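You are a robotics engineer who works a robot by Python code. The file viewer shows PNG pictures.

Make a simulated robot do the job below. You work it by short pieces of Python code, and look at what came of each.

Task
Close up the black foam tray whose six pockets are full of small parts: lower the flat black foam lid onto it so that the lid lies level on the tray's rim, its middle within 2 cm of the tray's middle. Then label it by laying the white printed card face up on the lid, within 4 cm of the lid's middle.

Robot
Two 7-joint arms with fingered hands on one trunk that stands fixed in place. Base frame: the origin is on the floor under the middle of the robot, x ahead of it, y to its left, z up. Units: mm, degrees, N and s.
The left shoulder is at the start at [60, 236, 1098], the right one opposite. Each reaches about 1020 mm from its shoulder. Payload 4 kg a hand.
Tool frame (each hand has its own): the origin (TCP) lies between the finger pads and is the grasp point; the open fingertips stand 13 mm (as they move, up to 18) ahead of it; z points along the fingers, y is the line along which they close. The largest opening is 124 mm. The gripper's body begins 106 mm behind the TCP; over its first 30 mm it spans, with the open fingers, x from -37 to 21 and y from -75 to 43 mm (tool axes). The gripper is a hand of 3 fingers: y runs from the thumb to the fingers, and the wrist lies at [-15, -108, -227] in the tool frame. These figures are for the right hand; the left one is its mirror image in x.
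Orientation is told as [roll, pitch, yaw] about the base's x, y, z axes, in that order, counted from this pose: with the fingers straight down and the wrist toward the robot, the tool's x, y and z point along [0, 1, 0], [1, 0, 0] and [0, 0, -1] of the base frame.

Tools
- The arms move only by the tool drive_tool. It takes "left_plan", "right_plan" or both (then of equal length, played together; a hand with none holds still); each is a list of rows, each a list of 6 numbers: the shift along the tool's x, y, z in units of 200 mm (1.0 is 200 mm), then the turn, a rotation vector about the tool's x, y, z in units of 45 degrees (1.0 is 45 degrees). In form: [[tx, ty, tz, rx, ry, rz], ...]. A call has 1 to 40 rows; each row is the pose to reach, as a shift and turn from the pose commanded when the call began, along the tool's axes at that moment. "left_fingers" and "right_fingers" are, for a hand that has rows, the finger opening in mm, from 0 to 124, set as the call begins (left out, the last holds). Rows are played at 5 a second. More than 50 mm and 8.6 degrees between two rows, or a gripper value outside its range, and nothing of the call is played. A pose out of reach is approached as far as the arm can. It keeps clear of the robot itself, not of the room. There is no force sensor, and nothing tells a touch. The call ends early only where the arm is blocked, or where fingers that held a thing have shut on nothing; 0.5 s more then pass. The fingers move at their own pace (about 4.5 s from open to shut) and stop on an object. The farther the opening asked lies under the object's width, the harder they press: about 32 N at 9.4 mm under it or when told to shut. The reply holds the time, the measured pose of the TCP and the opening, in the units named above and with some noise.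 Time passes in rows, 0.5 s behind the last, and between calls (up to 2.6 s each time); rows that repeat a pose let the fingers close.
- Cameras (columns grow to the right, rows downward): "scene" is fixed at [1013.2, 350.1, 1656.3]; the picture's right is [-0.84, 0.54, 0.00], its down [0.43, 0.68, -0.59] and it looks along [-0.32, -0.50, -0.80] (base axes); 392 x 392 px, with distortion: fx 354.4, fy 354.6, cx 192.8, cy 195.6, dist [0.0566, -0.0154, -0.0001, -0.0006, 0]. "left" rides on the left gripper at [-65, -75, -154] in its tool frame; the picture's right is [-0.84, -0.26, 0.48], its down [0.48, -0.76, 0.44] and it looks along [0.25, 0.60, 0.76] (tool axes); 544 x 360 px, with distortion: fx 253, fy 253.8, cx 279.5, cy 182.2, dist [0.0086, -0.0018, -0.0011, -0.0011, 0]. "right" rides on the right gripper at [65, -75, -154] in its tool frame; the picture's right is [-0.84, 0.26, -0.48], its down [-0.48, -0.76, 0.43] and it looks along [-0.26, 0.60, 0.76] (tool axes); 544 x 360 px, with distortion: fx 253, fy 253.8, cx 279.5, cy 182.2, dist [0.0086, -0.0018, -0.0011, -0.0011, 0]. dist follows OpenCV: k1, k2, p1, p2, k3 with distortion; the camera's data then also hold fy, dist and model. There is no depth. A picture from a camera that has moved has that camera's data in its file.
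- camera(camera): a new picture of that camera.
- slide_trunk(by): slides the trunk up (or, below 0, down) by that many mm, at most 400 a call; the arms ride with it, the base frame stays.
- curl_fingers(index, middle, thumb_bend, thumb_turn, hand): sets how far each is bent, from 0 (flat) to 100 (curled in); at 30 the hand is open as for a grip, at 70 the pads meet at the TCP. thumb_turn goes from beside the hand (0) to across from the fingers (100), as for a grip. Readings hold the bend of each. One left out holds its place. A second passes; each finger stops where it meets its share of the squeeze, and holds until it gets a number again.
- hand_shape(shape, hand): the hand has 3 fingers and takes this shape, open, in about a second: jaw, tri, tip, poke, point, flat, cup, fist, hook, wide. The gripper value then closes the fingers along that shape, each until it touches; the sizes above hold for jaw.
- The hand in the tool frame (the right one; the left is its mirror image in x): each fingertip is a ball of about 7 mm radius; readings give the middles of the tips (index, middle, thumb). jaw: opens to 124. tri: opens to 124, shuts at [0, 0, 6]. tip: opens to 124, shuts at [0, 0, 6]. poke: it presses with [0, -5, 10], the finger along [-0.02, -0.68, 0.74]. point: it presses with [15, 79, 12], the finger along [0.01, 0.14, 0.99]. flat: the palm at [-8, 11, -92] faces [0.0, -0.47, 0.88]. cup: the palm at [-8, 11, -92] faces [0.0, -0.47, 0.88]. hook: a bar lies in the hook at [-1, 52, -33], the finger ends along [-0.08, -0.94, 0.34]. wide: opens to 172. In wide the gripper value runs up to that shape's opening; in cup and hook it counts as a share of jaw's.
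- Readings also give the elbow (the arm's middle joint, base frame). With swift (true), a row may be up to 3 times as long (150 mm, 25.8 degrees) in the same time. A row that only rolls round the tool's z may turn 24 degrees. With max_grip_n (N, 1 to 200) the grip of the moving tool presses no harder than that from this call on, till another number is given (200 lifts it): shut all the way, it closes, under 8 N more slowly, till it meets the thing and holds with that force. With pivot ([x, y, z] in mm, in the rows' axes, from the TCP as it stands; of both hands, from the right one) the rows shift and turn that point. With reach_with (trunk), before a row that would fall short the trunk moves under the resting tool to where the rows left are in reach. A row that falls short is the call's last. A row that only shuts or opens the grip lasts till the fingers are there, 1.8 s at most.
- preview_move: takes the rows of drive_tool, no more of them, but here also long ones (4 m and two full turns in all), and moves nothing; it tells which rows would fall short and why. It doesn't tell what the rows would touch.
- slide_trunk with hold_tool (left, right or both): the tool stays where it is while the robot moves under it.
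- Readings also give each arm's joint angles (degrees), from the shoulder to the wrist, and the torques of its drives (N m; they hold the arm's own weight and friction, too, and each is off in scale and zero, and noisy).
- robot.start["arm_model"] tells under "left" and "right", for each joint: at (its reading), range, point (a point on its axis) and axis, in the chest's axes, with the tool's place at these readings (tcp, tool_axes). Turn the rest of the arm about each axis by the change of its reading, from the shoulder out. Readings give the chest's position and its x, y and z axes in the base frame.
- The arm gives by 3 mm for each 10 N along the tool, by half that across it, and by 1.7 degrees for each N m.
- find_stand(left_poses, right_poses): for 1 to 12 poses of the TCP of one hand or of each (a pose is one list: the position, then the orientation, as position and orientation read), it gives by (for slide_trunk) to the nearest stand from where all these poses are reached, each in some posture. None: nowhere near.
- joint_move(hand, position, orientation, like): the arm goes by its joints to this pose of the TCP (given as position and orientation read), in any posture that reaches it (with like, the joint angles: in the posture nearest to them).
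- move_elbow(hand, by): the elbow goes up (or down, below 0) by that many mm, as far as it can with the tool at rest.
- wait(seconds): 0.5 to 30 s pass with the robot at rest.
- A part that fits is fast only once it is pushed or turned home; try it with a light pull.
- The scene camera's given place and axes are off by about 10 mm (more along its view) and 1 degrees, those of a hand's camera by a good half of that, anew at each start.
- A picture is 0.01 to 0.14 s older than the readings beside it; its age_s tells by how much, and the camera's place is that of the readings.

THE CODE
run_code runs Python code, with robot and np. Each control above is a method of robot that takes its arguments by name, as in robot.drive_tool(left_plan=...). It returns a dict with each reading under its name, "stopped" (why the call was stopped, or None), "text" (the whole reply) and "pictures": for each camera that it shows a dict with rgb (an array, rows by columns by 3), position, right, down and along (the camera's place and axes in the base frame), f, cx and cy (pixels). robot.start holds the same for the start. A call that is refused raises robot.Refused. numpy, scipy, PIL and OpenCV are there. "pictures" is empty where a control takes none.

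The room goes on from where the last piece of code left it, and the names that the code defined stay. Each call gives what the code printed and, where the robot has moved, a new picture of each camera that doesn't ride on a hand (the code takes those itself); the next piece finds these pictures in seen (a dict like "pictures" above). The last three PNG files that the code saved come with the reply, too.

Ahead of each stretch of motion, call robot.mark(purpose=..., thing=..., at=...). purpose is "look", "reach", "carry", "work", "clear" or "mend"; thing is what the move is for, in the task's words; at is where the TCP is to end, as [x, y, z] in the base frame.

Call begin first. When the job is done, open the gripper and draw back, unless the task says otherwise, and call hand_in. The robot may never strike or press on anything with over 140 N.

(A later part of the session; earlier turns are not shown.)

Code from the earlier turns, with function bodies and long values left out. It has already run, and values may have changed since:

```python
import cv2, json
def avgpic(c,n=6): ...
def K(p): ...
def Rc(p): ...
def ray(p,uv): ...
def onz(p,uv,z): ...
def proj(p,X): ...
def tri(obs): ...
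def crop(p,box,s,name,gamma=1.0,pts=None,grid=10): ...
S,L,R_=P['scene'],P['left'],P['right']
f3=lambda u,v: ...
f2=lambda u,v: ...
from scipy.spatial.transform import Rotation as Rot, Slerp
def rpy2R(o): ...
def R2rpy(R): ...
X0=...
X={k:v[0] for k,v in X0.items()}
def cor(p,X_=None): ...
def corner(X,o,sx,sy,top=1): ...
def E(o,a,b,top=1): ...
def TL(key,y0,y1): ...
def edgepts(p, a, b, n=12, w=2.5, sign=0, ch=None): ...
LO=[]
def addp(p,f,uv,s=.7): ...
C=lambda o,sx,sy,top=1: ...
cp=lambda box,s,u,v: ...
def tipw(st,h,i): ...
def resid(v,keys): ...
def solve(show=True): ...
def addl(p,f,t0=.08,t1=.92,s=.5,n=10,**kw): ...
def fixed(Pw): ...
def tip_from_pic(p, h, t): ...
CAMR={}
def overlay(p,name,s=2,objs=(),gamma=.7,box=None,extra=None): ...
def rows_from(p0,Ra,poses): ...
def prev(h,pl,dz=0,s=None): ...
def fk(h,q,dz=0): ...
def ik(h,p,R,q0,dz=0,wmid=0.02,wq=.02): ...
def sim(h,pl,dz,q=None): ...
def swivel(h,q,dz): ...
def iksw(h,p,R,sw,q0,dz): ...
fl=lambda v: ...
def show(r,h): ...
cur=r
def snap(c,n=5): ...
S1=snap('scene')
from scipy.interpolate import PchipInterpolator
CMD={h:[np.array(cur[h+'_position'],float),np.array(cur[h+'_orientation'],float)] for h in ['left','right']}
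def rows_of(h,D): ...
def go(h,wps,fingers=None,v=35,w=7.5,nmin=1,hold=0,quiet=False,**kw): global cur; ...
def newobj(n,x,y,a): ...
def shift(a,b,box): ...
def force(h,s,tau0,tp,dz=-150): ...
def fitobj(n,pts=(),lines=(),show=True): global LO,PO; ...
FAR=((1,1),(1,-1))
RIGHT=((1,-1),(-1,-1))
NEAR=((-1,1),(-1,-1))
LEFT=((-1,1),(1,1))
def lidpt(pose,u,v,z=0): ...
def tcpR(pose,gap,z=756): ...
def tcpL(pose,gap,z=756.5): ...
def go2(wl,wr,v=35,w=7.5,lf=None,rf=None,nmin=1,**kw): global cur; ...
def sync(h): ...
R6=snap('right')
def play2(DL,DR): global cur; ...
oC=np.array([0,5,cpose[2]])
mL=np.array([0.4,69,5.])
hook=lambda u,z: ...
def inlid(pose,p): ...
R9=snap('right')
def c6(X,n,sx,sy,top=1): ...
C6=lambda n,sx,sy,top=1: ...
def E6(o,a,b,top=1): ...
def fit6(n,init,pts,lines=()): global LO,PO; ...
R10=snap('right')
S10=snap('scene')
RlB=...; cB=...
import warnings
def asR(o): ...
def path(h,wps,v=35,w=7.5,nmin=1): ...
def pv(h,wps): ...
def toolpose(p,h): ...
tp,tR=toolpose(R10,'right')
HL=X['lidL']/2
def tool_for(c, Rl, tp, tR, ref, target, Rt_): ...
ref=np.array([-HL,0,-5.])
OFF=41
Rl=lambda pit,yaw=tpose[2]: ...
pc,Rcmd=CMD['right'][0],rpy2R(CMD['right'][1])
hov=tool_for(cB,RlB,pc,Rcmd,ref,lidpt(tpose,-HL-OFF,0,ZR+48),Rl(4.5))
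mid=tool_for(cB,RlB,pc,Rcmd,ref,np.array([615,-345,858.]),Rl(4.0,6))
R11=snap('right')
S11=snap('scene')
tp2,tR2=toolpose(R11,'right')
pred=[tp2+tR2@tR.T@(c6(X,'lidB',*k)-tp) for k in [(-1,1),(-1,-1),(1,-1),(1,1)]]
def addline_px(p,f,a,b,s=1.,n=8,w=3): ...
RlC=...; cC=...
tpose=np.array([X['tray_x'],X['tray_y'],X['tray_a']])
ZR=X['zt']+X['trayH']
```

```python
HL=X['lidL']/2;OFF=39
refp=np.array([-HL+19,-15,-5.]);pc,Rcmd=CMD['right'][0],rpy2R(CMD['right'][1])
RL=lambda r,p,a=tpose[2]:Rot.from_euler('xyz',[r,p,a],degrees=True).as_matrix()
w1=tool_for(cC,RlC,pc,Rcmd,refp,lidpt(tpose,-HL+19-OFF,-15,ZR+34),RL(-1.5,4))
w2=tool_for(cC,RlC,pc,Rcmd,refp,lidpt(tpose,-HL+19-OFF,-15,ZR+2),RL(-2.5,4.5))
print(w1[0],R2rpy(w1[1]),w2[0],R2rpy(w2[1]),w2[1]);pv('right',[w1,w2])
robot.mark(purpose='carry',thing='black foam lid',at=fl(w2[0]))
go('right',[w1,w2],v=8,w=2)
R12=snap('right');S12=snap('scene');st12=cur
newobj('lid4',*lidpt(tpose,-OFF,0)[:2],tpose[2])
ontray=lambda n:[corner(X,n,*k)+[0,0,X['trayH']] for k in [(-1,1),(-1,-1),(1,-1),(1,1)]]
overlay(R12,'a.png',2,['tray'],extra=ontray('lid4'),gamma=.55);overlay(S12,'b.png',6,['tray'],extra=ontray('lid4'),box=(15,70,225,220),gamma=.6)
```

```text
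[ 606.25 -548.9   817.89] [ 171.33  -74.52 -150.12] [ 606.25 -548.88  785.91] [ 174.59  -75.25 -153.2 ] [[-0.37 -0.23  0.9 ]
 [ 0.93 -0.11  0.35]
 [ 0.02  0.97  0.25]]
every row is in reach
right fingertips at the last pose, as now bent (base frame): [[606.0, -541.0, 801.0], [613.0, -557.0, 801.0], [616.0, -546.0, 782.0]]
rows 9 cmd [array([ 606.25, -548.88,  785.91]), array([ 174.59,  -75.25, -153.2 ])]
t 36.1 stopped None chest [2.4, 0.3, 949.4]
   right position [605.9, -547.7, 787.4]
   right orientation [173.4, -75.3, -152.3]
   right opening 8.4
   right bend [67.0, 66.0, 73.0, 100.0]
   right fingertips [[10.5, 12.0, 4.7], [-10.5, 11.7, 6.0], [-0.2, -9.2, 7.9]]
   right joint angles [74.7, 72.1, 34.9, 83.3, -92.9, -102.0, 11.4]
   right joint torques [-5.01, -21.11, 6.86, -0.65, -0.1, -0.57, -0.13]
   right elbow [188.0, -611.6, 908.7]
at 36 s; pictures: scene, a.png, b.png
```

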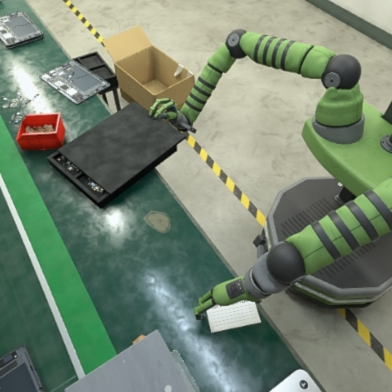

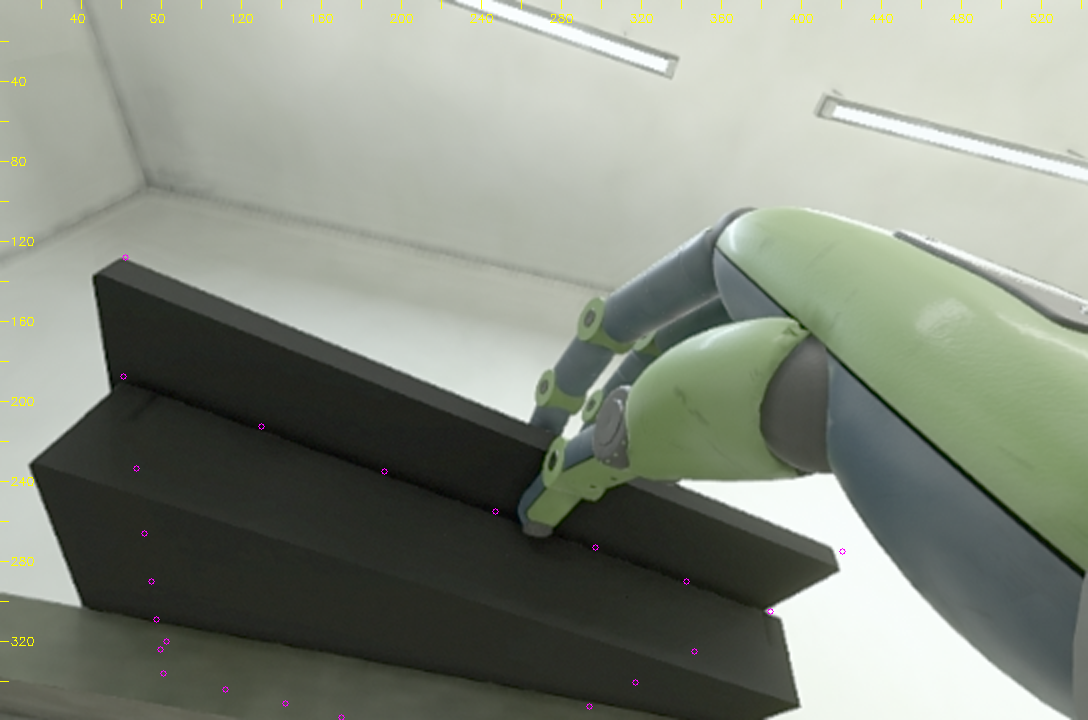

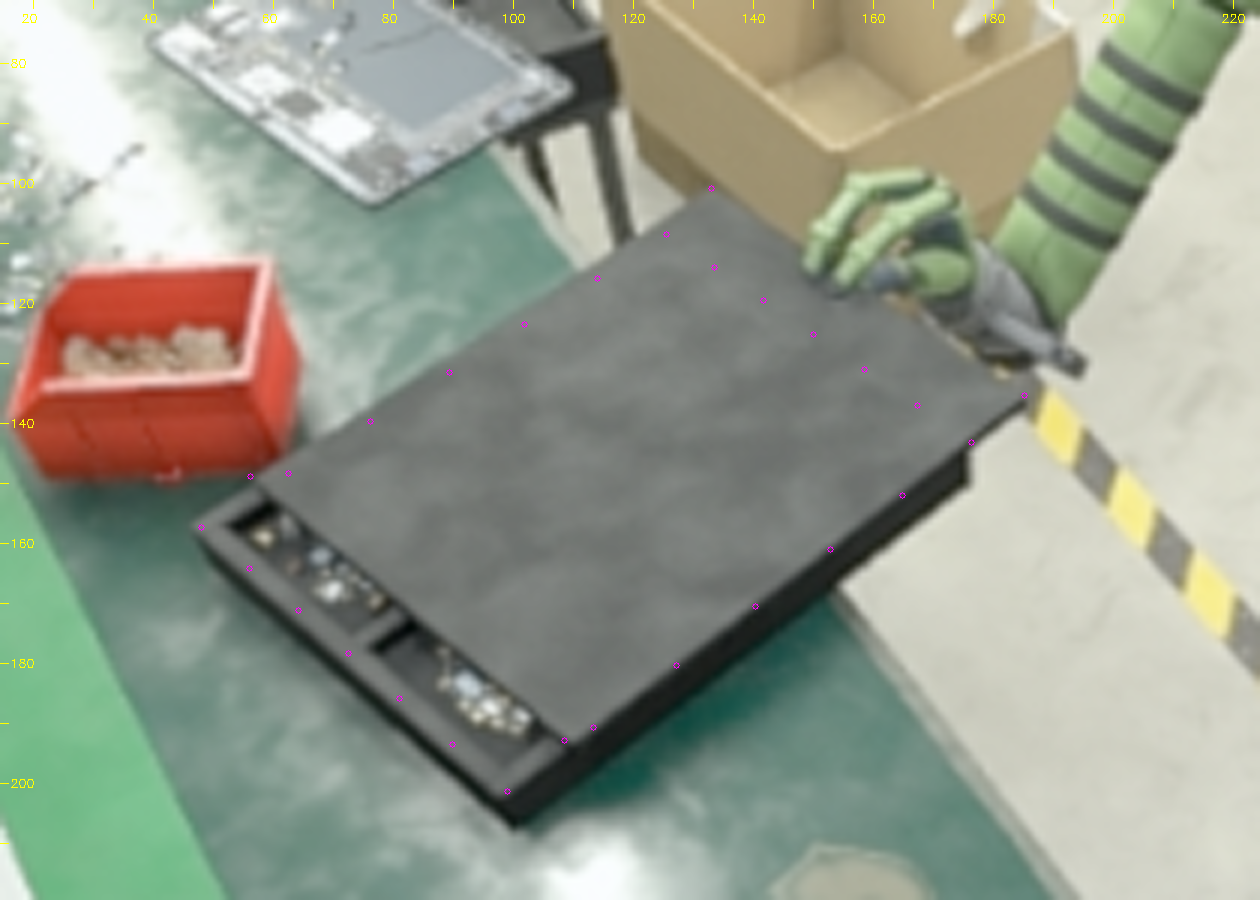

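```python
addp(R12,C('tray',-1,1,0),f2(28,465),1.5);addp(R12,C('tray',-1,-1,0),f2(801,706),1.5);addp(R12,C('tray',-1,-1),f2(781,614),1.5)
solve()
tpose=np.array([X['tray_x'],X['tray_y'],X['tray_a']]);ZR=X['zt']+X['trayH'];HL=X['lidL']/2
cD,RlD=fit6('lidD',[755,-495,788,0,0,14],[(R12,(-1,1),f2(122,256),1.5),(R12,(-1,1,0),f2(92,276),1.5),(R12,(-1,-1),f2(832,547),1.5),(R12,(-1,-1,0),f2(840,570),1.5),
 (S12,(-1,1),cp((15,70),6,1030,393),.7),(S12,(-1,-1),cp((15,70),6,712,188),.5),(S12,(1,-1),cp((15,70),6,255,479),.5),(S12,(1,1),cp((15,70),6,572,744),.5)])
print('lid in tray',inlid(tpose,cD),ZR)
pose4=np.array([cD[0],cD[1],X['lidD_a']]);tf=np.array([-.3,25.5,5.5])
def ftip(pose,u,v,z,o): 
    R=asR(o);return (lidpt(pose,u,v,z)-R@tf,R)
oP=[0,-68,tpose[2]]
wps=[ftip(pose4,-HL-11,-6,806,[0,-84,17]),ftip(pose4,-HL-14,0,ZR+6,oP)]
pv('right',wps+[ftip(tpose,-HL-6.5,0,ZR+6,oP)])
p,o=CMD['right']
robot.mark(purpose='clear',thing='black foam lid',at=fl(p))
go('right',[(p,o)],fingers=36)
robot.mark(purpose='reach',thing='black foam lid',at=fl(wps[-1][0]))
if cur['right_opening']>25: go('right',wps,v=15,w=6)
R13=snap('right');S13=snap('scene');st13=cur
X['lid4_x'],X['lid4_y'],X['lid4_a']=pose4
print([(inlid(pose4,tipw(cur,'right',i))+[HL,0],tipw(cur,'right',i)[2]) for i in range(3)])
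overlay(R13,'a.png',2,['tray'],extra=ontray('lid4'),gamma=.55);overlay(S13,'b.png',6,['tray'],extra=ontray('lid4'),box=(15,70,225,220),gamma=.6)
```

```text
zt=748.53±0.52; ex=698.51±0.42; es=-0.00±0.00; mx=711.08±0.43; lid0_x=904.29±0.71; lid0_y=-111.52±0.65; lid0_a=-17.22±0.14; lidL=340.59±1.16; lidW=269.19±0.79; lidT=9.93±0.28; tray_x=791.49±0.60; tray_y=-488.56±0.84; tray_a=14.54±0.14; trayL=335.72±0.97; trayW=266.75±1.09; trayH=33.46±0.27; card0_x=772.42±0.74; card0_y=161.06±0.87; card0_a=-20.99±0.31; cardL=129.79±0.71; cardW=78.32±0.65; gx=1050.00±100.00; wx=1130.00±100.00; scene_d0=-1.98±3.65; scene_w0=0.08±0.18; scene_d1=9.56±3.43; scene_w1=0.18±0.19; scene_d2=-12.24±2.76; scene_w2=-0.05±0.12; left_d0=4.37±1.16; left_w0=-0.49±0.17; left_d1=-0.07±0.98; left_w1=0.32±0.23; left_d2=5.06±1.37; left_w2=-0.20±0.13; right_d0=-1.68±0.81; right_w0=-0.19±0.10; right_d1=0.08±0.62; right_w1=0.37±0.15; right_d2=-6.78±0.49; right_w2=-0.41±0.06; lid4_x=753.20±50.00; lid4_y=-495.90±50.00; lid4_a=14.63±15.00
rms 0.6425991287901245
lidD [ 753.86 -493.04  789.1    -0.73   -0.25   15.28] rms 0.5970929382948034
  bottom corners NL,NR,FR,FL [array([ 554.16, -408.16,  781.67]), array([ 625.1 , -667.81,  785.12]), array([ 953.64, -578.04,  786.6 ]), array([ 882.71, -318.38,  783.14])]
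lid in tray [-37.54   5.11] 781.9893170402006
every row is in reach
right fingertips at the last pose, as now bent (base frame): [[612.0, -524.0, 776.0], [619.0, -543.0, 777.0], [610.0, -534.0, 757.0]]
rows 1 cmd [array([ 606.25, -548.88,  785.91]), array([ 174.59,  -75.25, -153.2 ])]
t 37.8 stopped None chest [2.4, 0.3, 949.4]
   right position [606.1, -547.4, 787.4]
   right orientation [173.8, -75.4, -152.6]
   right opening 36.5
   right bend [58.0, 58.0, 58.0, 100.0]
   right fingertips [[7.9, 24.5, 5.6], [-8.3, 26.0, 4.5], [0.2, -25.3, 8.5]]
   right joint angles [74.7, 72.0, 34.9, 83.3, -92.9, -101.9, 11.4]
   right joint torques [-4.36, -21.24, 7.43, -0.32, 0.13, -0.65, -0.01]
   right elbow [185.4, -613.3, 910.7]
rows 9 cmd [array([ 561.83, -545.01,  766.41]), array([ -0.  , -68.  ,  14.54])]
t 40.0 stopped None chest [2.2, 0.3, 949.4]
   right position [563.5, -544.2, 768.6]
   right orientation [-0.6, -68.3, 14.9]
   right opening 36.4
   right bend [58.0, 58.0, 58.0, 100.0]
   right fingertips [[7.9, 24.5, 5.6], [-9.2, 25.2, 4.8], [0.2, -25.3, 8.5]]
   right joint angles [79.3, 46.5, 26.4, 110.3, -84.3, -77.1, 3.1]
   right joint torques [-3.54, -19.87, 5.34, -0.98, 0.09, -1.03, 0.06]
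   right elbow [133.4, -607.6, 1076.3]
[(array([-12.43,   8.58]), np.float64(789.2626916182302)), (array([-13.19,  -8.51]), np.float64(790.2750752359232)), (array([-28.27,   0.95]), np.float64(741.9494964460359))]
at 40 s; pictures: scene, a.png, b.png
```

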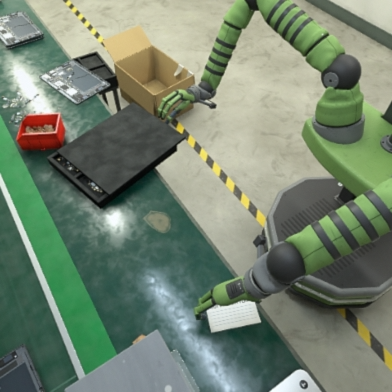

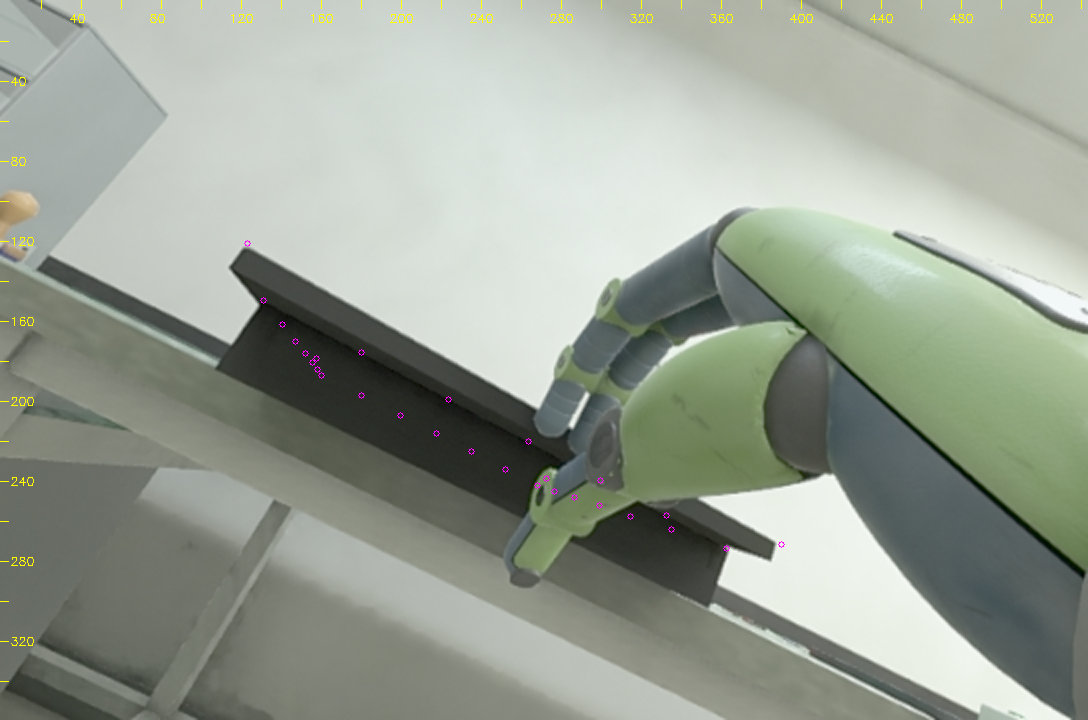

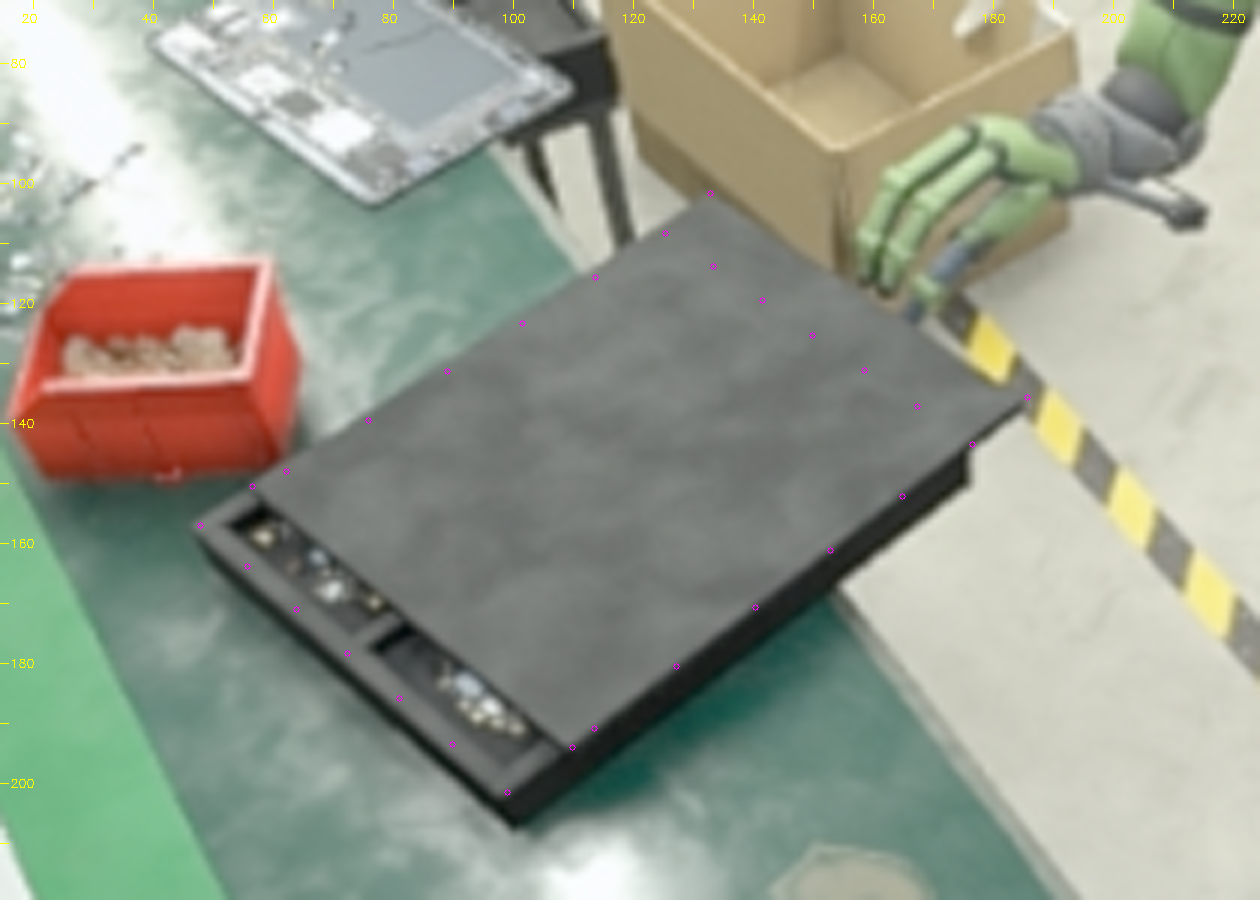

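```python
p,o=CMD['right'];a=np.radians(tpose[2]);U=np.array([np.cos(a),np.sin(a),0]);V=np.array([-U[1],U[0],0]);Z=np.array([0,0,1.])
end=p+U*42.5+V*3-Z*3
robot.mark(purpose='work',thing='black foam lid',at=fl(end))
go('right',[(p+U*5+V*6.5-Z*3,o),(end,o)],v=8)
R14=snap('right');S14=snap('scene');st14=cur
newobj('lid5',*tpose)
print('tray shift px',shift(S13,S14,(88,203,112,214)))
overlay(R14,'a.png',2,['tray'],extra=ontray('lid5'),gamma=.55);overlay(S14,'b.png',6,[],extra=ontray('lid5')+[corner(X,'tray',*k,0) for k in [(1,1),(-1,1),(1,-1)]],box=(15,70,225,220),gamma=.6)
```

```text
rows 8 cmd [array([ 602.21, -531.44,  763.41]), array([ -0.  , -68.  ,  14.54])]
t 42.0 stopped None chest [2.3, 0.3, 949.6]
   right position [601.3, -530.4, 765.0]
   right orientation [-0.3, -68.0, 14.7]
   right opening 35.9
   right bend [59.0, 59.0, 58.0, 100.0]
   right fingertips [[7.9, 24.5, 5.6], [-9.2, 25.2, 4.8], [0.2, -25.3, 8.5]]
   right joint angles [76.2, 48.9, 28.4, 108.0, -81.7, -73.5, 1.8]
   right joint torques [-4.12, -19.5, 6.71, -1.68, 0.09, -1.03, -0.07]
   right elbow [155.1, -603.7, 1064.4]
tray shift px [3.29 2.19]
at 42 s; pictures: scene, a.png, b.png
```

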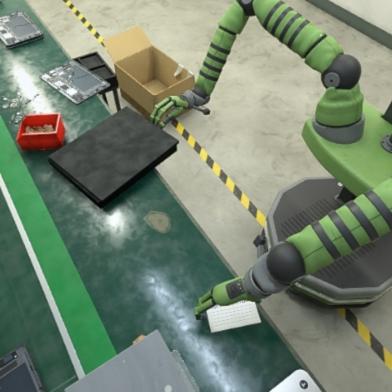

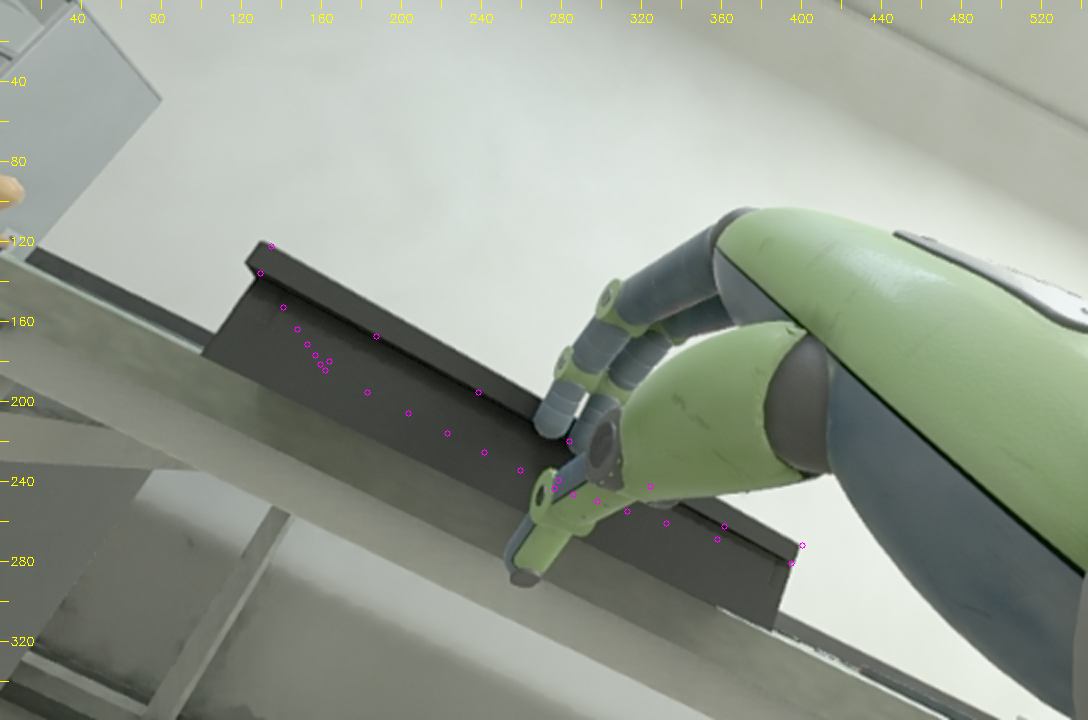

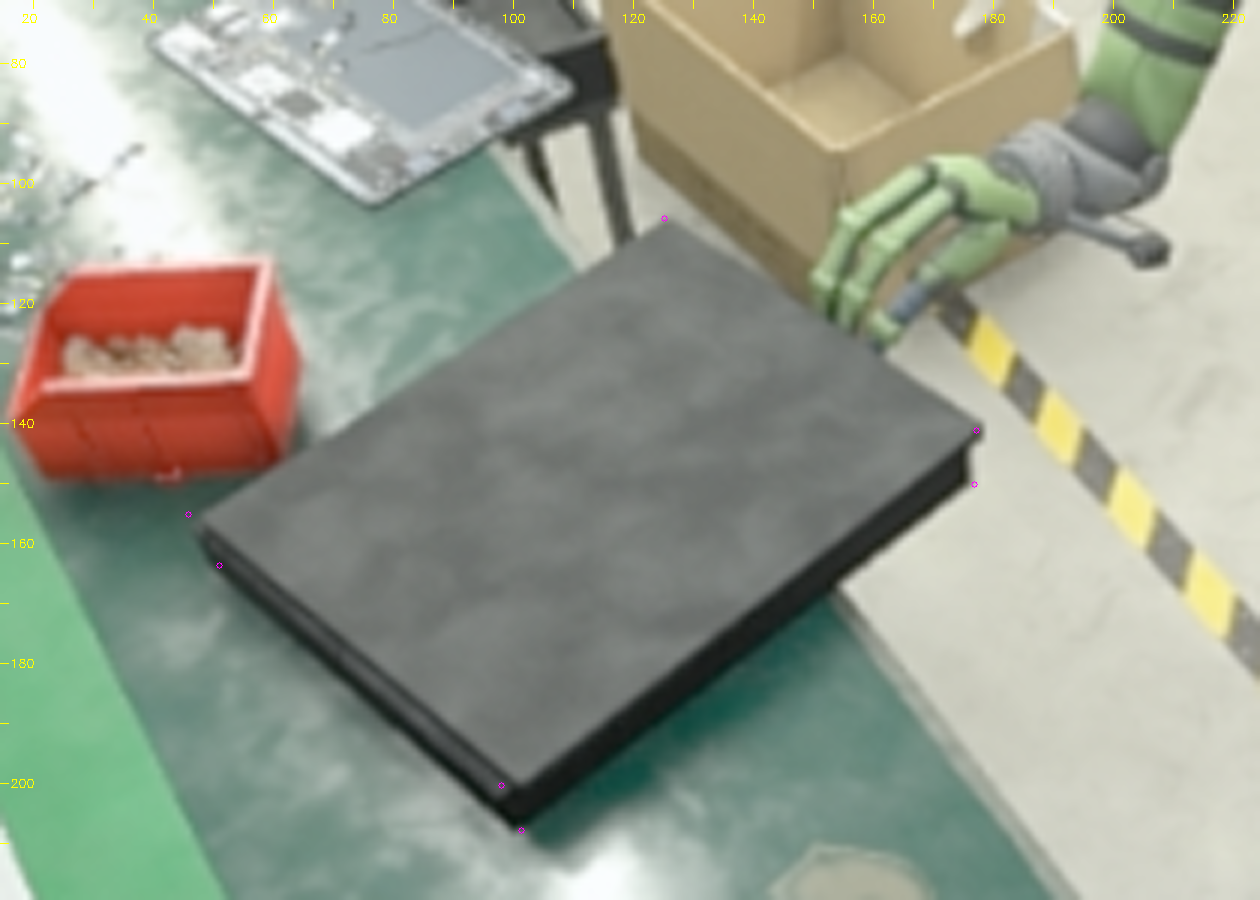

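```python
bx=(15,70)
cE,RlE=fit6('lidE',[785,-488,787,0,0,14],[(R14,(-1,1),f2(261,239),1.5),(R14,(-1,1,0),f2(243,263),1.5),(R14,(-1,-1),f2(801,545),1.5),
 (S14,(-1,1),cp(bx,6,984,427),.5),(S14,(-1,-1),cp(bx,6,668,217),.5),(S14,(1,-1),cp(bx,6,201,517),.7),(S14,(1,1),cp(bx,6,521,786),.5)])
print('lid in tray',inlid(tpose,cE))
overlay(S13,'a.png',10,[],box=(40,140,130,215),gamma=.5);overlay(S14,'b.png',10,[],box=(40,140,130,215),gamma=.5)
```

```text
lidE [ 786.33 -484.85  786.85   -0.22   -0.17   15.53] rms 0.2292702114146201
  bottom corners NL,NR,FR,FL [array([ 586.24, -400.76,  780.88]), array([ 658.3 , -660.13,  781.91]), array([ 986.46, -568.96,  782.9 ]), array([ 914.41, -309.6 ,  781.87])]
lid in tray [-4.06  4.89]
at 42 s; pictures: a.png, b.png
```

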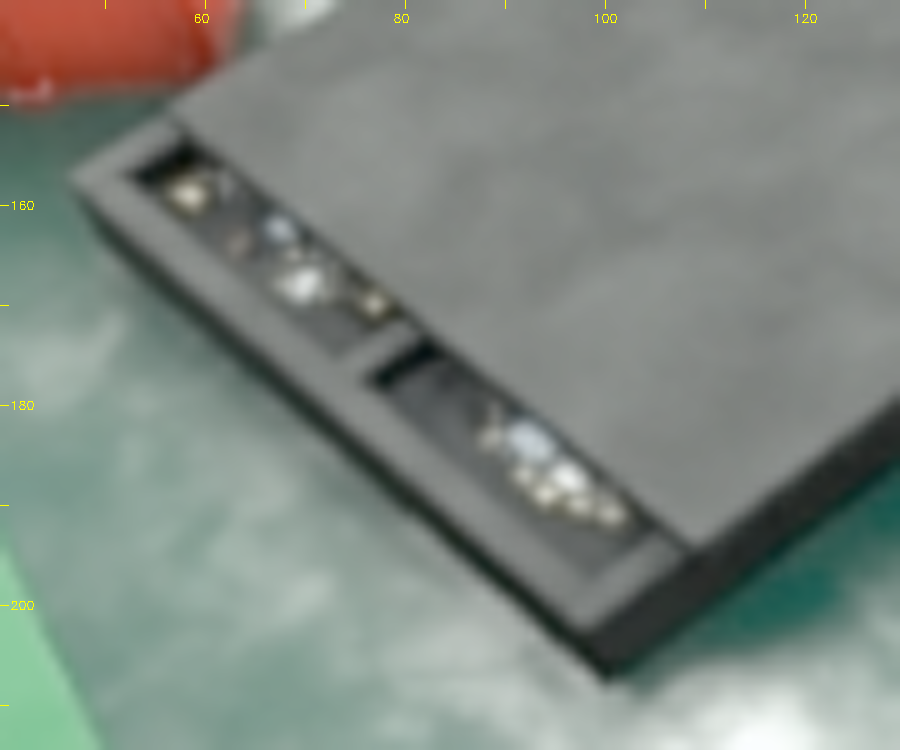

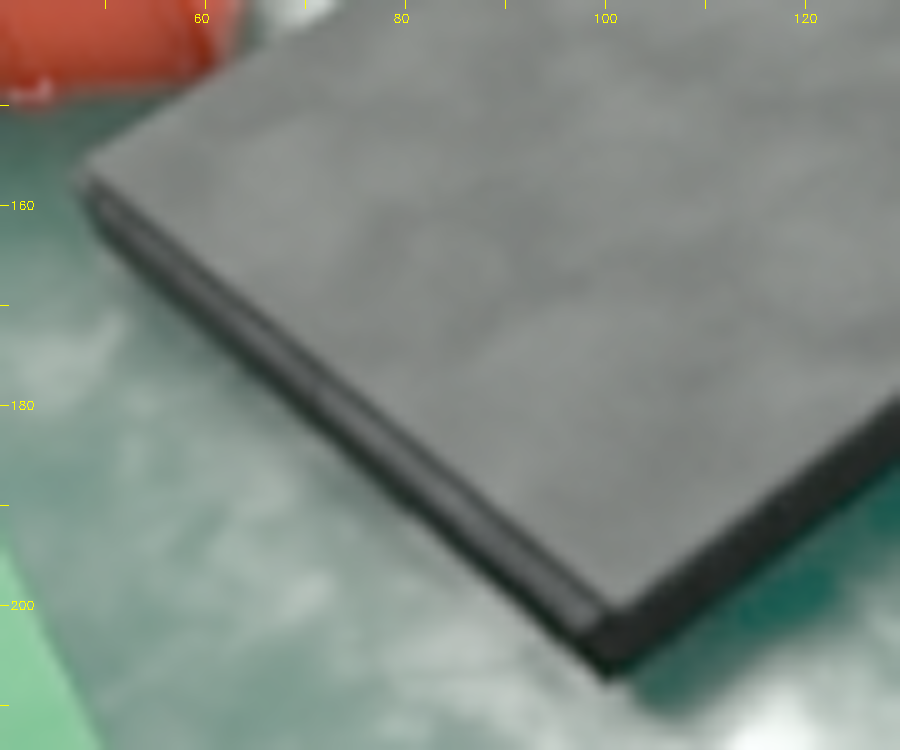

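```python
LIDC=cE.copy();LIDTOP=cE[2]+5
L14=snap('left');q=cor(L14)
cs=[onz(q,f2(*u),751) for u in [(629,344),(488,422),(776,663)]];print(cs,[corner(X,'card0',*k) for k in [(1,-1),(1,1),(-1,-1)]])
cpose=np.array([X['card0_x'],X['card0_y'],X['card0_a']]);CL=X['cardL']/2
p,o=CMD['right'];back=p-U*115-V*35+Z*10
robot.mark(purpose='clear',thing='black foam lid',at=fl(back))
go('right',[(p-U*30,o),(back,[0,-62,8])],fingers=124,v=30)
tl,Rl_=toolpose(L14,'left');print(tl,CMD['left'],cur['left_position'])
tauL=np.array(cur['left_joint torques'])
robot.mark(purpose='reach',thing='white printed card',at=fl(hook(CL+12,756.5)))
go('left',[(hook(CL+12,756.5),oC)],v=12)
print([tipw(cur,'left',i) for i in range(3)],force('left',cur,tauL,mL)[0])
L15=snap('left');overlay(L15,'a.png',6,['card0'],box=(190,110,370,260))
```

```text
[array([820.22,  97.71, 751.  ]), array([848.53, 172.14, 751.  ]), array([698.21, 144.79, 751.  ])] [array([818.98, 101.25, 749.33]), array([847.04, 174.37, 749.33]), array([697.8 , 147.75, 749.33])]
rows 6 cmd [array([ 499.68, -594.18,  773.41]), array([ -0., -62.,   8.])]
t 43.7 stopped None chest [2.1, 0.3, 949.6]
   right position [499.3, -592.1, 774.6]
   right orientation [0.2, -61.9, 7.8]
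   right opening 118.6
   right bend [30.0, 30.0, 24.0, 98.0]
   right fingertips [[8.1, 67.8, 5.1], [-9.7, 67.5, 4.9], [0.2, -69.6, 2.4]]
   right joint angles [85.6, 38.9, 23.8, 115.4, -82.8, -76.4, 5.1]
   right joint torques [-1.1, -19.2, 4.78, -1.34, 0.19, -1.05, 0.03]
   right elbow [99.5, -593.2, 1123.5]
[779.47 155.8  796.02] [array([780.75, 157.62, 795.99]), array([  0.  ,   5.  , -21.07])] [781.6, 156.6, 794.2]
rows 5 cmd [array([780.33, 157.69, 767.49]), array([ -0.  ,   5.  , -21.07])]
t 45.3 stopped None chest [1.5, -1.1, 948.1]
   left position [780.3, 156.2, 767.8]
   left orientation [-0.1, 4.5, -21.1]
   left opening 123.3
   left bend [30.0, 30.0, 30.0, 98.0]
   left fingertips [[-8.4, 68.9, 5.0], [9.2, 69.0, 4.1], [0.1, -68.9, 2.3]]
   left joint angles [-9.7, 48.8, -8.6, 78.6, -6.2, 23.5, -15.7]
   left joint torques [-6.45, -19.73, 0.37, -7.65, -0.16, -0.5, 0.1]
   left elbow [378.9, 272.7, 1184.4]
[array([840.99, 123.77, 757.42]), array([847.48, 140.13, 758.28]), array([716.08, 181.08, 770.91])] [-0.63 -0.84  3.62]
at 45 s; pictures: scene, a.png
```

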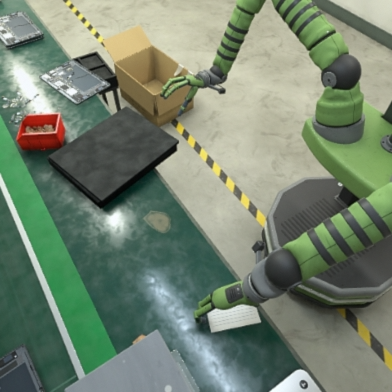

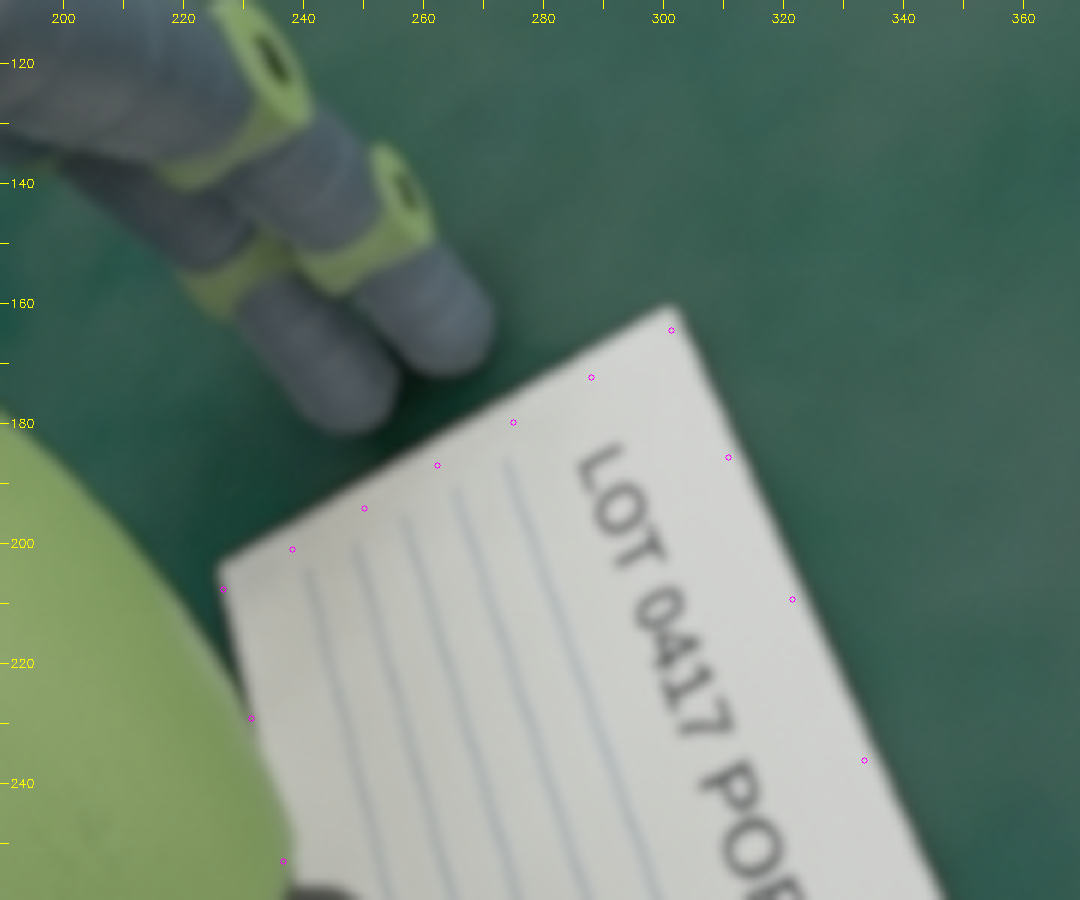

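```python
e=hook(CL+12-57,756)
robot.mark(purpose='work',thing='white printed card',at=fl(e))
go('left',[(hook(CL+6,756),oC),(e,oC)],v=8)
print([tipw(cur,'left',i) for i in range(3)],force('left',cur,tauL,mL)[0])
L16=snap('left');S16=snap('scene');st16=cur
newobj('card1',*lidpt(cpose,-50,0)[:2],cpose[2])
overlay(L16,'a.png',2,['card1']);overlay(S16,'b.png',7,['card1'],box=(180,250,320,360))
```

```text
rows 9 cmd [array([727.11, 178.11, 766.99]), array([ -0.  ,   5.  , -21.07])]
t 47.6 stopped None chest [1.4, -1.1, 948.1]
   left position [727.9, 175.2, 767.9]
   left orientation [0.0, 4.3, -21.2]
   left opening 123.3
   left bend [30.0, 30.0, 30.0, 98.0]
   left fingertips [[-8.4, 68.9, 5.0], [9.2, 69.0, 4.1], [0.1, -68.9, 2.3]]
   left joint angles [-9.1, 41.5, -9.0, 92.0, -7.1, 17.0, -16.5]
   left joint torques [-6.24, -17.9, 0.29, -5.42, -0.09, 0.08, 0.17]
   left elbow [351.0, 294.1, 1220.1]
[array([788.57, 142.66, 757.75]), array([795.09, 159.01, 758.64]), array([663.72, 200.2 , 770.77])] [ 0.08 -0.07  6.73]
at 48 s; pictures: scene, a.png, b.png
```

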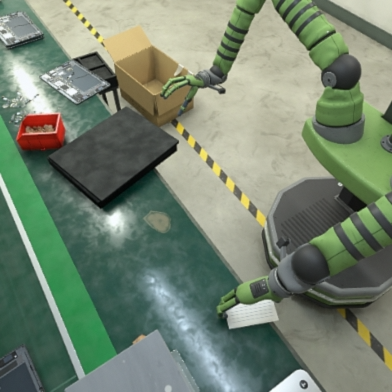

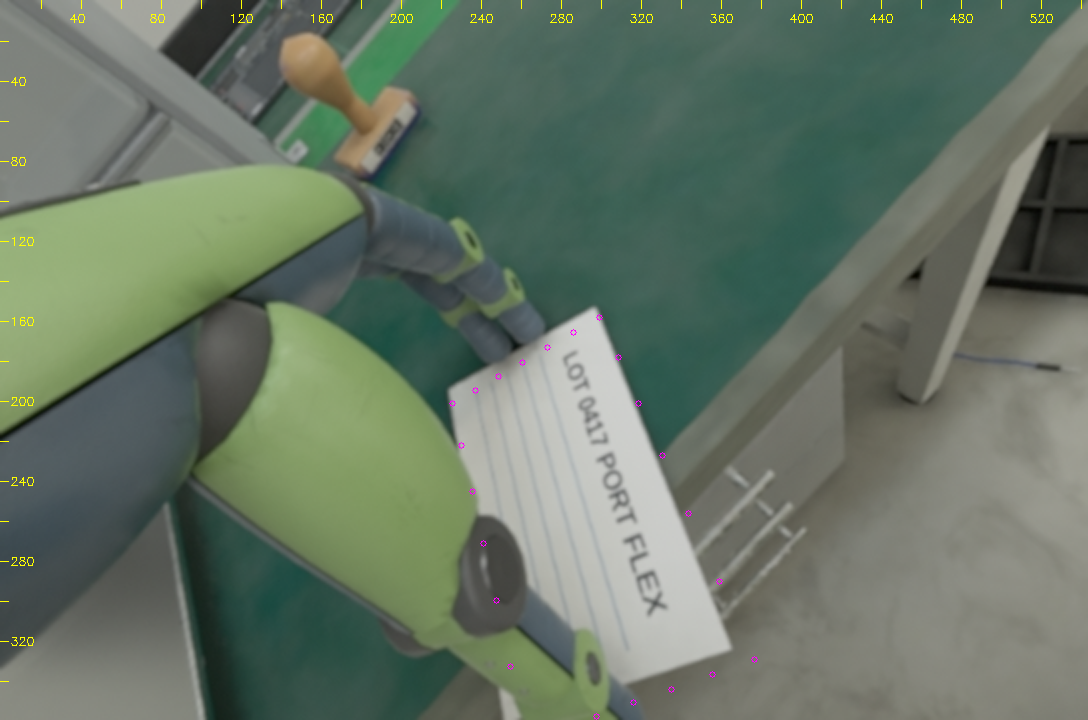

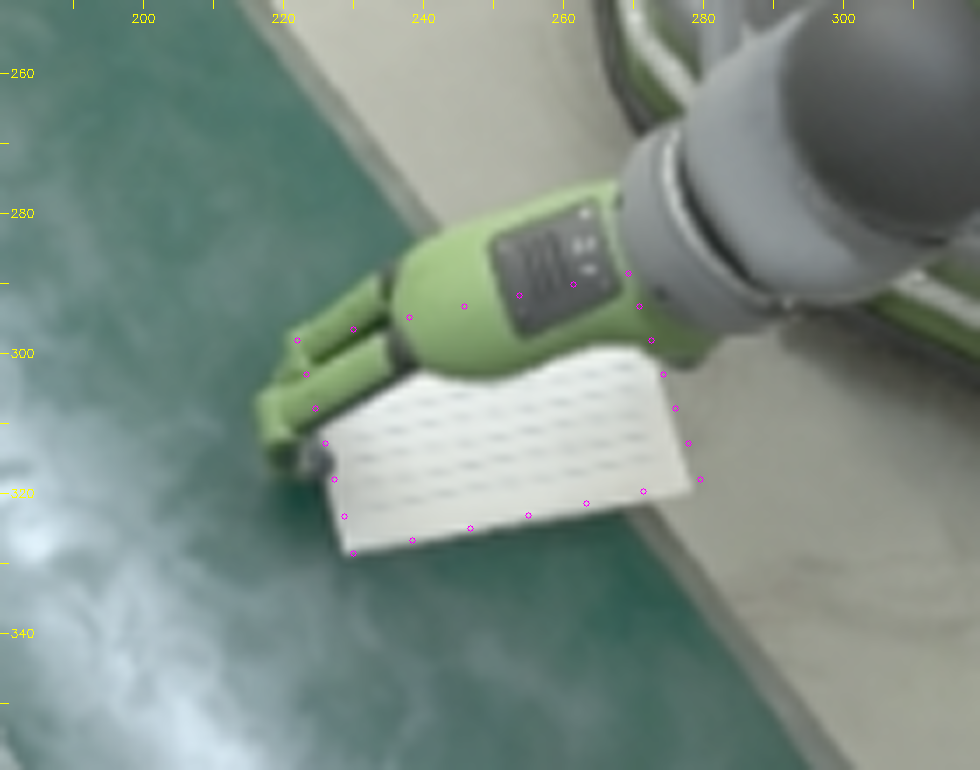

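```python
q=cor(L16);cs=[onz(q,f2(*u),751.5) for u in [(595,306),(447,389),(732,650)]]
q=cor(S16);ss=[onz(q,cp((180,250),7,*u),751.5) for u in [(343,555),(692,490)]];print(cs,ss)
ax=(cs[0]-cs[2]+ss[0]-ss[1]);ya=np.degrees(np.arctan2(ax[1],ax[0]));cc=((cs[1]+cs[2])/2+(cs[0]+ss[1])/2)/2
cp1=np.array([cc[0],cc[1],ya]);CL=64.3;print(cp1,lidpt(cp1,-CL,0))
# thumb pad direction, from the right hand's picture
t9,Rt9=toolpose(R9,'right');o_,d_=ray(cor(R9),np.array([276.5,227.5]));o_=Rt9.T@(o_-t9);d_=Rt9.T@d_
for xx in [8,10,12]: print('IP',o_+d_*(xx-o_[0])/d_[0])
ZC=750.5
gC=lidpt(cp1,-CL+8,0,ZC);oG=[0,-80,ya]
p,o=CMD['left']
wl=[(p+lidpt([0,0,ya],1,0,10),[0,3,ya]),(lidpt(cp1,-CL+12,0,778),[0,-15,ya]),(lidpt(cp1,-CL+2,0,757),[0,-48,ya]),(gC,oG)]
D=path('left',wl,v=22,w=7.5)
for i,d in enumerate(D):
    t=.2*(i+1)+.33;yy=max(24,69-15*t);R=rpy2R(d[3:]);th=d[:3]+R@[0,-yy,7];fi=d[:3]+R@[0,yy,6]
    print(i,np.round(d[3:]),'thumb',np.round([inlid(cp1,th)[0]+CL,th[2]-ZC]),'finger',np.round([inlid(cp1,fi)[0]+CL,fi[2]-ZC]))
pv('left',wl+[(gC+[-10,-10,70],[0,-78,-25]),([690,-150,890],[0,-68,-35]),([761,-459,870],[0,-60,-45]),([750,-448,812],[0,-60,-45])])
```

```text
[array([776.  , 117.08, 751.5 ]), array([806.69, 189.56, 751.5 ]), array([656.23, 168.35, 751.5 ])] [array([804.44, 191.36, 751.5 ]), array([685.12, 240.38, 751.5 ])]
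[731.01 178.84 -22.76] [671.72 203.72   0.  ]
IP [  8.     1.48 -10.27]
IP [ 10.    -1.21 -15.2 ]
IP [ 12.    -3.91 -20.13]
0 [ -0.   4. -23.] thumb [ 1. 22.] finger [122.  15.]
1 [ -0.  -2. -23.] thumb [-7. 18.] finger [109.  23.]
2 [ -0.  -8. -23.] thumb [-24.  13.] finger [85. 29.]
3 [ -0. -15. -23.] thumb [-36.   8.] finger [64. 35.]
4 [  0. -22. -23.] thumb [-35.   1.] finger [56. 38.]
5 [ -0. -29. -23.] thumb [-31.  -8.] finger [48. 37.]
6 [ -0. -36. -23.] thumb [-27. -17.] finger [41. 35.]
7 [ -0. -44. -23.] thumb [-22. -24.] finger [35. 32.]
8 [  0. -51. -23.] thumb [-16. -28.] finger [30. 31.]
9 [  0. -58. -23.] thumb [ -9. -29.] finger [26. 29.]
10 [  0. -65. -23.] thumb [ -3. -29.] finger [22. 27.]
11 [  0. -73. -23.] thumb [  4. -28.] finger [19. 25.]
12 [ -0. -78. -23.] thumb [  8. -26.] finger [18. 23.]
13 [ -0. -80. -23.] thumb [ 11. -25.] finger [18. 23.]
every row is in reach
left fingertips at the last pose, as now bent (base frame): [[773.0, -482.0, 870.0], [785.0, -470.0, 870.0], [727.0, -426.0, 752.0]]
at 48 s; pictures: scene
```

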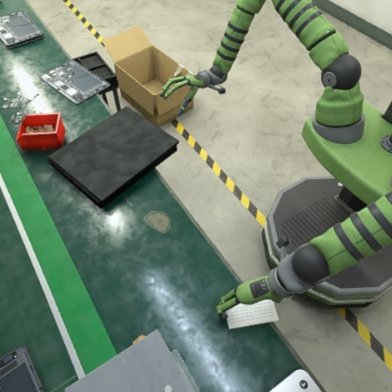

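```python
gC=lidpt(cp1,-CL+7,-6,ZC);oG=[0,-90,ya]
wl=[(p+lidpt([0,0,ya],1,0,10),[0,3,ya]),(lidpt(cp1,-CL+12,0,778),[0,-15,ya]),(lidpt(cp1,-CL+0,-3,757),[0,-48,ya]),(gC,oG)]
pv('left',wl+[(gC+[-10,-10,70],[0,-88,-25]),([690,-150,890],[0,-75,-35]),([761,-459,870],[0,-62,-45]),([750,-448,812],[0,-62,-45])])
robot.mark(purpose='reach',thing='white printed card',at=fl(gC))
go('left',wl,v=22,w=7.5,fingers=30)
L17=snap('left');S17=snap('scene');st17=cur
print([(inlid(cp1,tipw(cur,'left',i))+[CL,0],round(tipw(cur,'left',i)[2],1)) for i in range(3)])
cardpts=[lidpt(cp1,a*CL,b*39,751.5) for a in (-1,1) for b in (-1,1)]
overlay(L17,'a.png',2,[],extra=cardpts);overlay(S17,'b.png',5,[],box=(190,220,392,380),extra=cardpts)
```

```text
every row is in reach
left fingertips at the last pose, as now bent (base frame): [[771.0, -480.0, 871.0], [783.0, -468.0, 871.0], [729.0, -428.0, 751.0]]
rows 15 cmd [array([675.85, 195.47, 750.5 ]), array([-22.76, -90.  ,   0.  ])]
t 51.1 stopped None chest [1.3, -0.6, 948.2]
   left position [674.8, 194.6, 749.0]
   left orientation [-56.2, -89.7, 33.6]
   left opening 28.3
   left bend [60.0, 60.0, 61.0, 100.0]
   left fingertips [[-8.1, 22.6, 5.4], [8.8, 21.5, 4.8], [0.3, -22.0, 7.8]]
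   left joint angles [40.1, 72.6, 20.5, 108.3, -69.7, -99.1, -27.8]
   left joint torques [-6.02, -19.22, 5.82, -0.01, -0.56, -1.08, 0.2]
   left elbow [366.7, 490.7, 942.4]
[(array([ 11.86, -15.2 ]), np.float64(771.6)), (array([11.21,  1.69]), np.float64(770.4)), (array([14.1 , -6.99]), np.float64(727.0))]
at 51 s; pictures: scene, a.png, b.png
```

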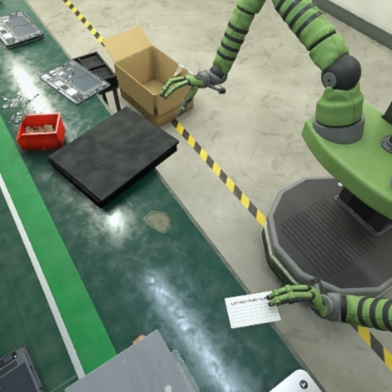

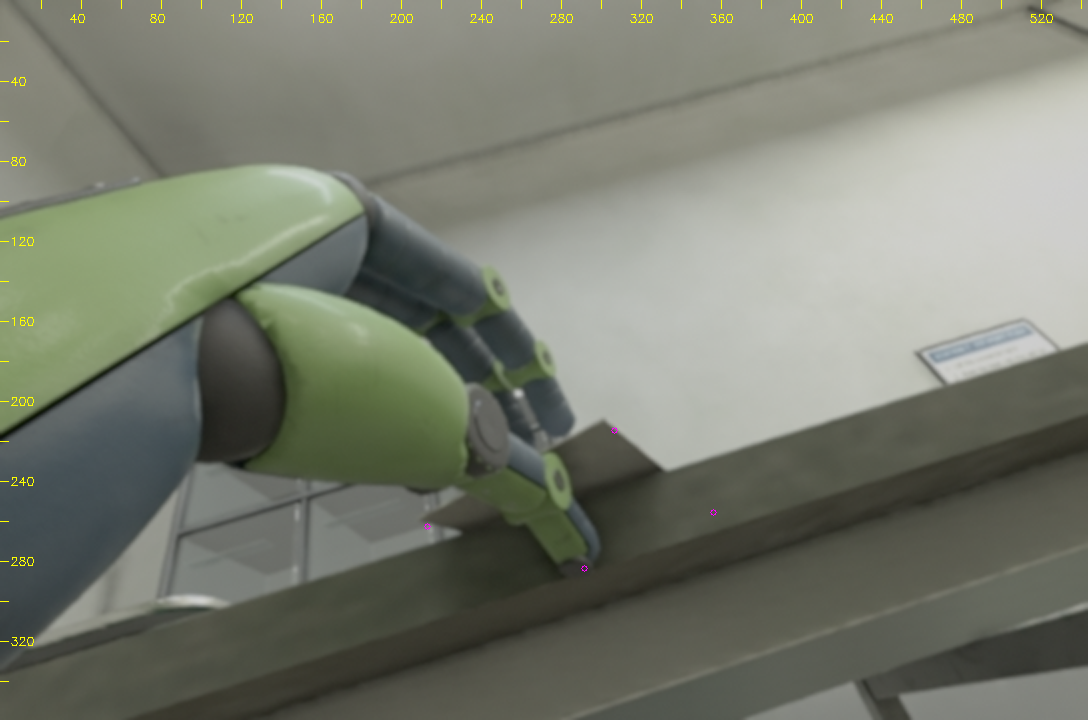

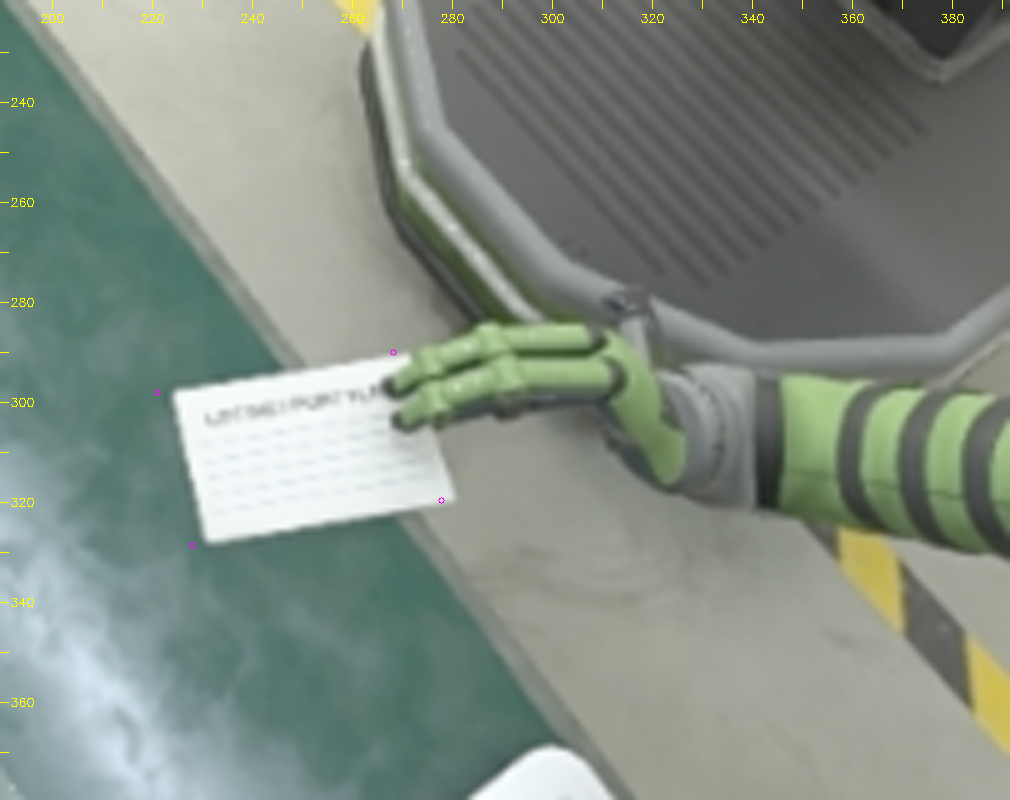

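```python
p,o=CMD['left'];g2=p+lidpt([0,0,ya],-2,1,1.5)
robot.mark(purpose='reach',thing='white printed card',at=fl(g2))
go('left',[(g2,o)],fingers=0,hold=6,max_grip_n=12)
L18=snap('left');S18=snap('scene')
overlay(L18,'a.png',5,[],box=(170,130,370,310),gamma=.6);overlay(S18,'b.png',5,[],box=(190,220,392,380))
```

```text
rows 7 cmd [array([674.39, 197.17, 752.  ]), array([-22.76, -90.  ,   0.  ])]
t 52.9 stopped None chest [1.2, -0.7, 948.2]
   left position [675.4, 195.3, 751.6]
   left orientation [-110.0, -89.6, 87.3]
   left opening 2.9
   left bend [69.0, 69.0, 73.0, 100.0]
   left fingertips [[-7.8, 8.1, 5.9], [8.9, 9.3, 5.2], [-0.2, -7.5, 8.6]]
   left joint angles [40.2, 72.4, 20.5, 108.4, -69.8, -99.3, -27.7]
   left joint torques [-5.7, -18.17, 4.59, 0.34, -0.28, -0.63, 0.1]
   left elbow [367.4, 491.0, 941.7]
at 53 s; pictures: scene, a.png, b.png
```

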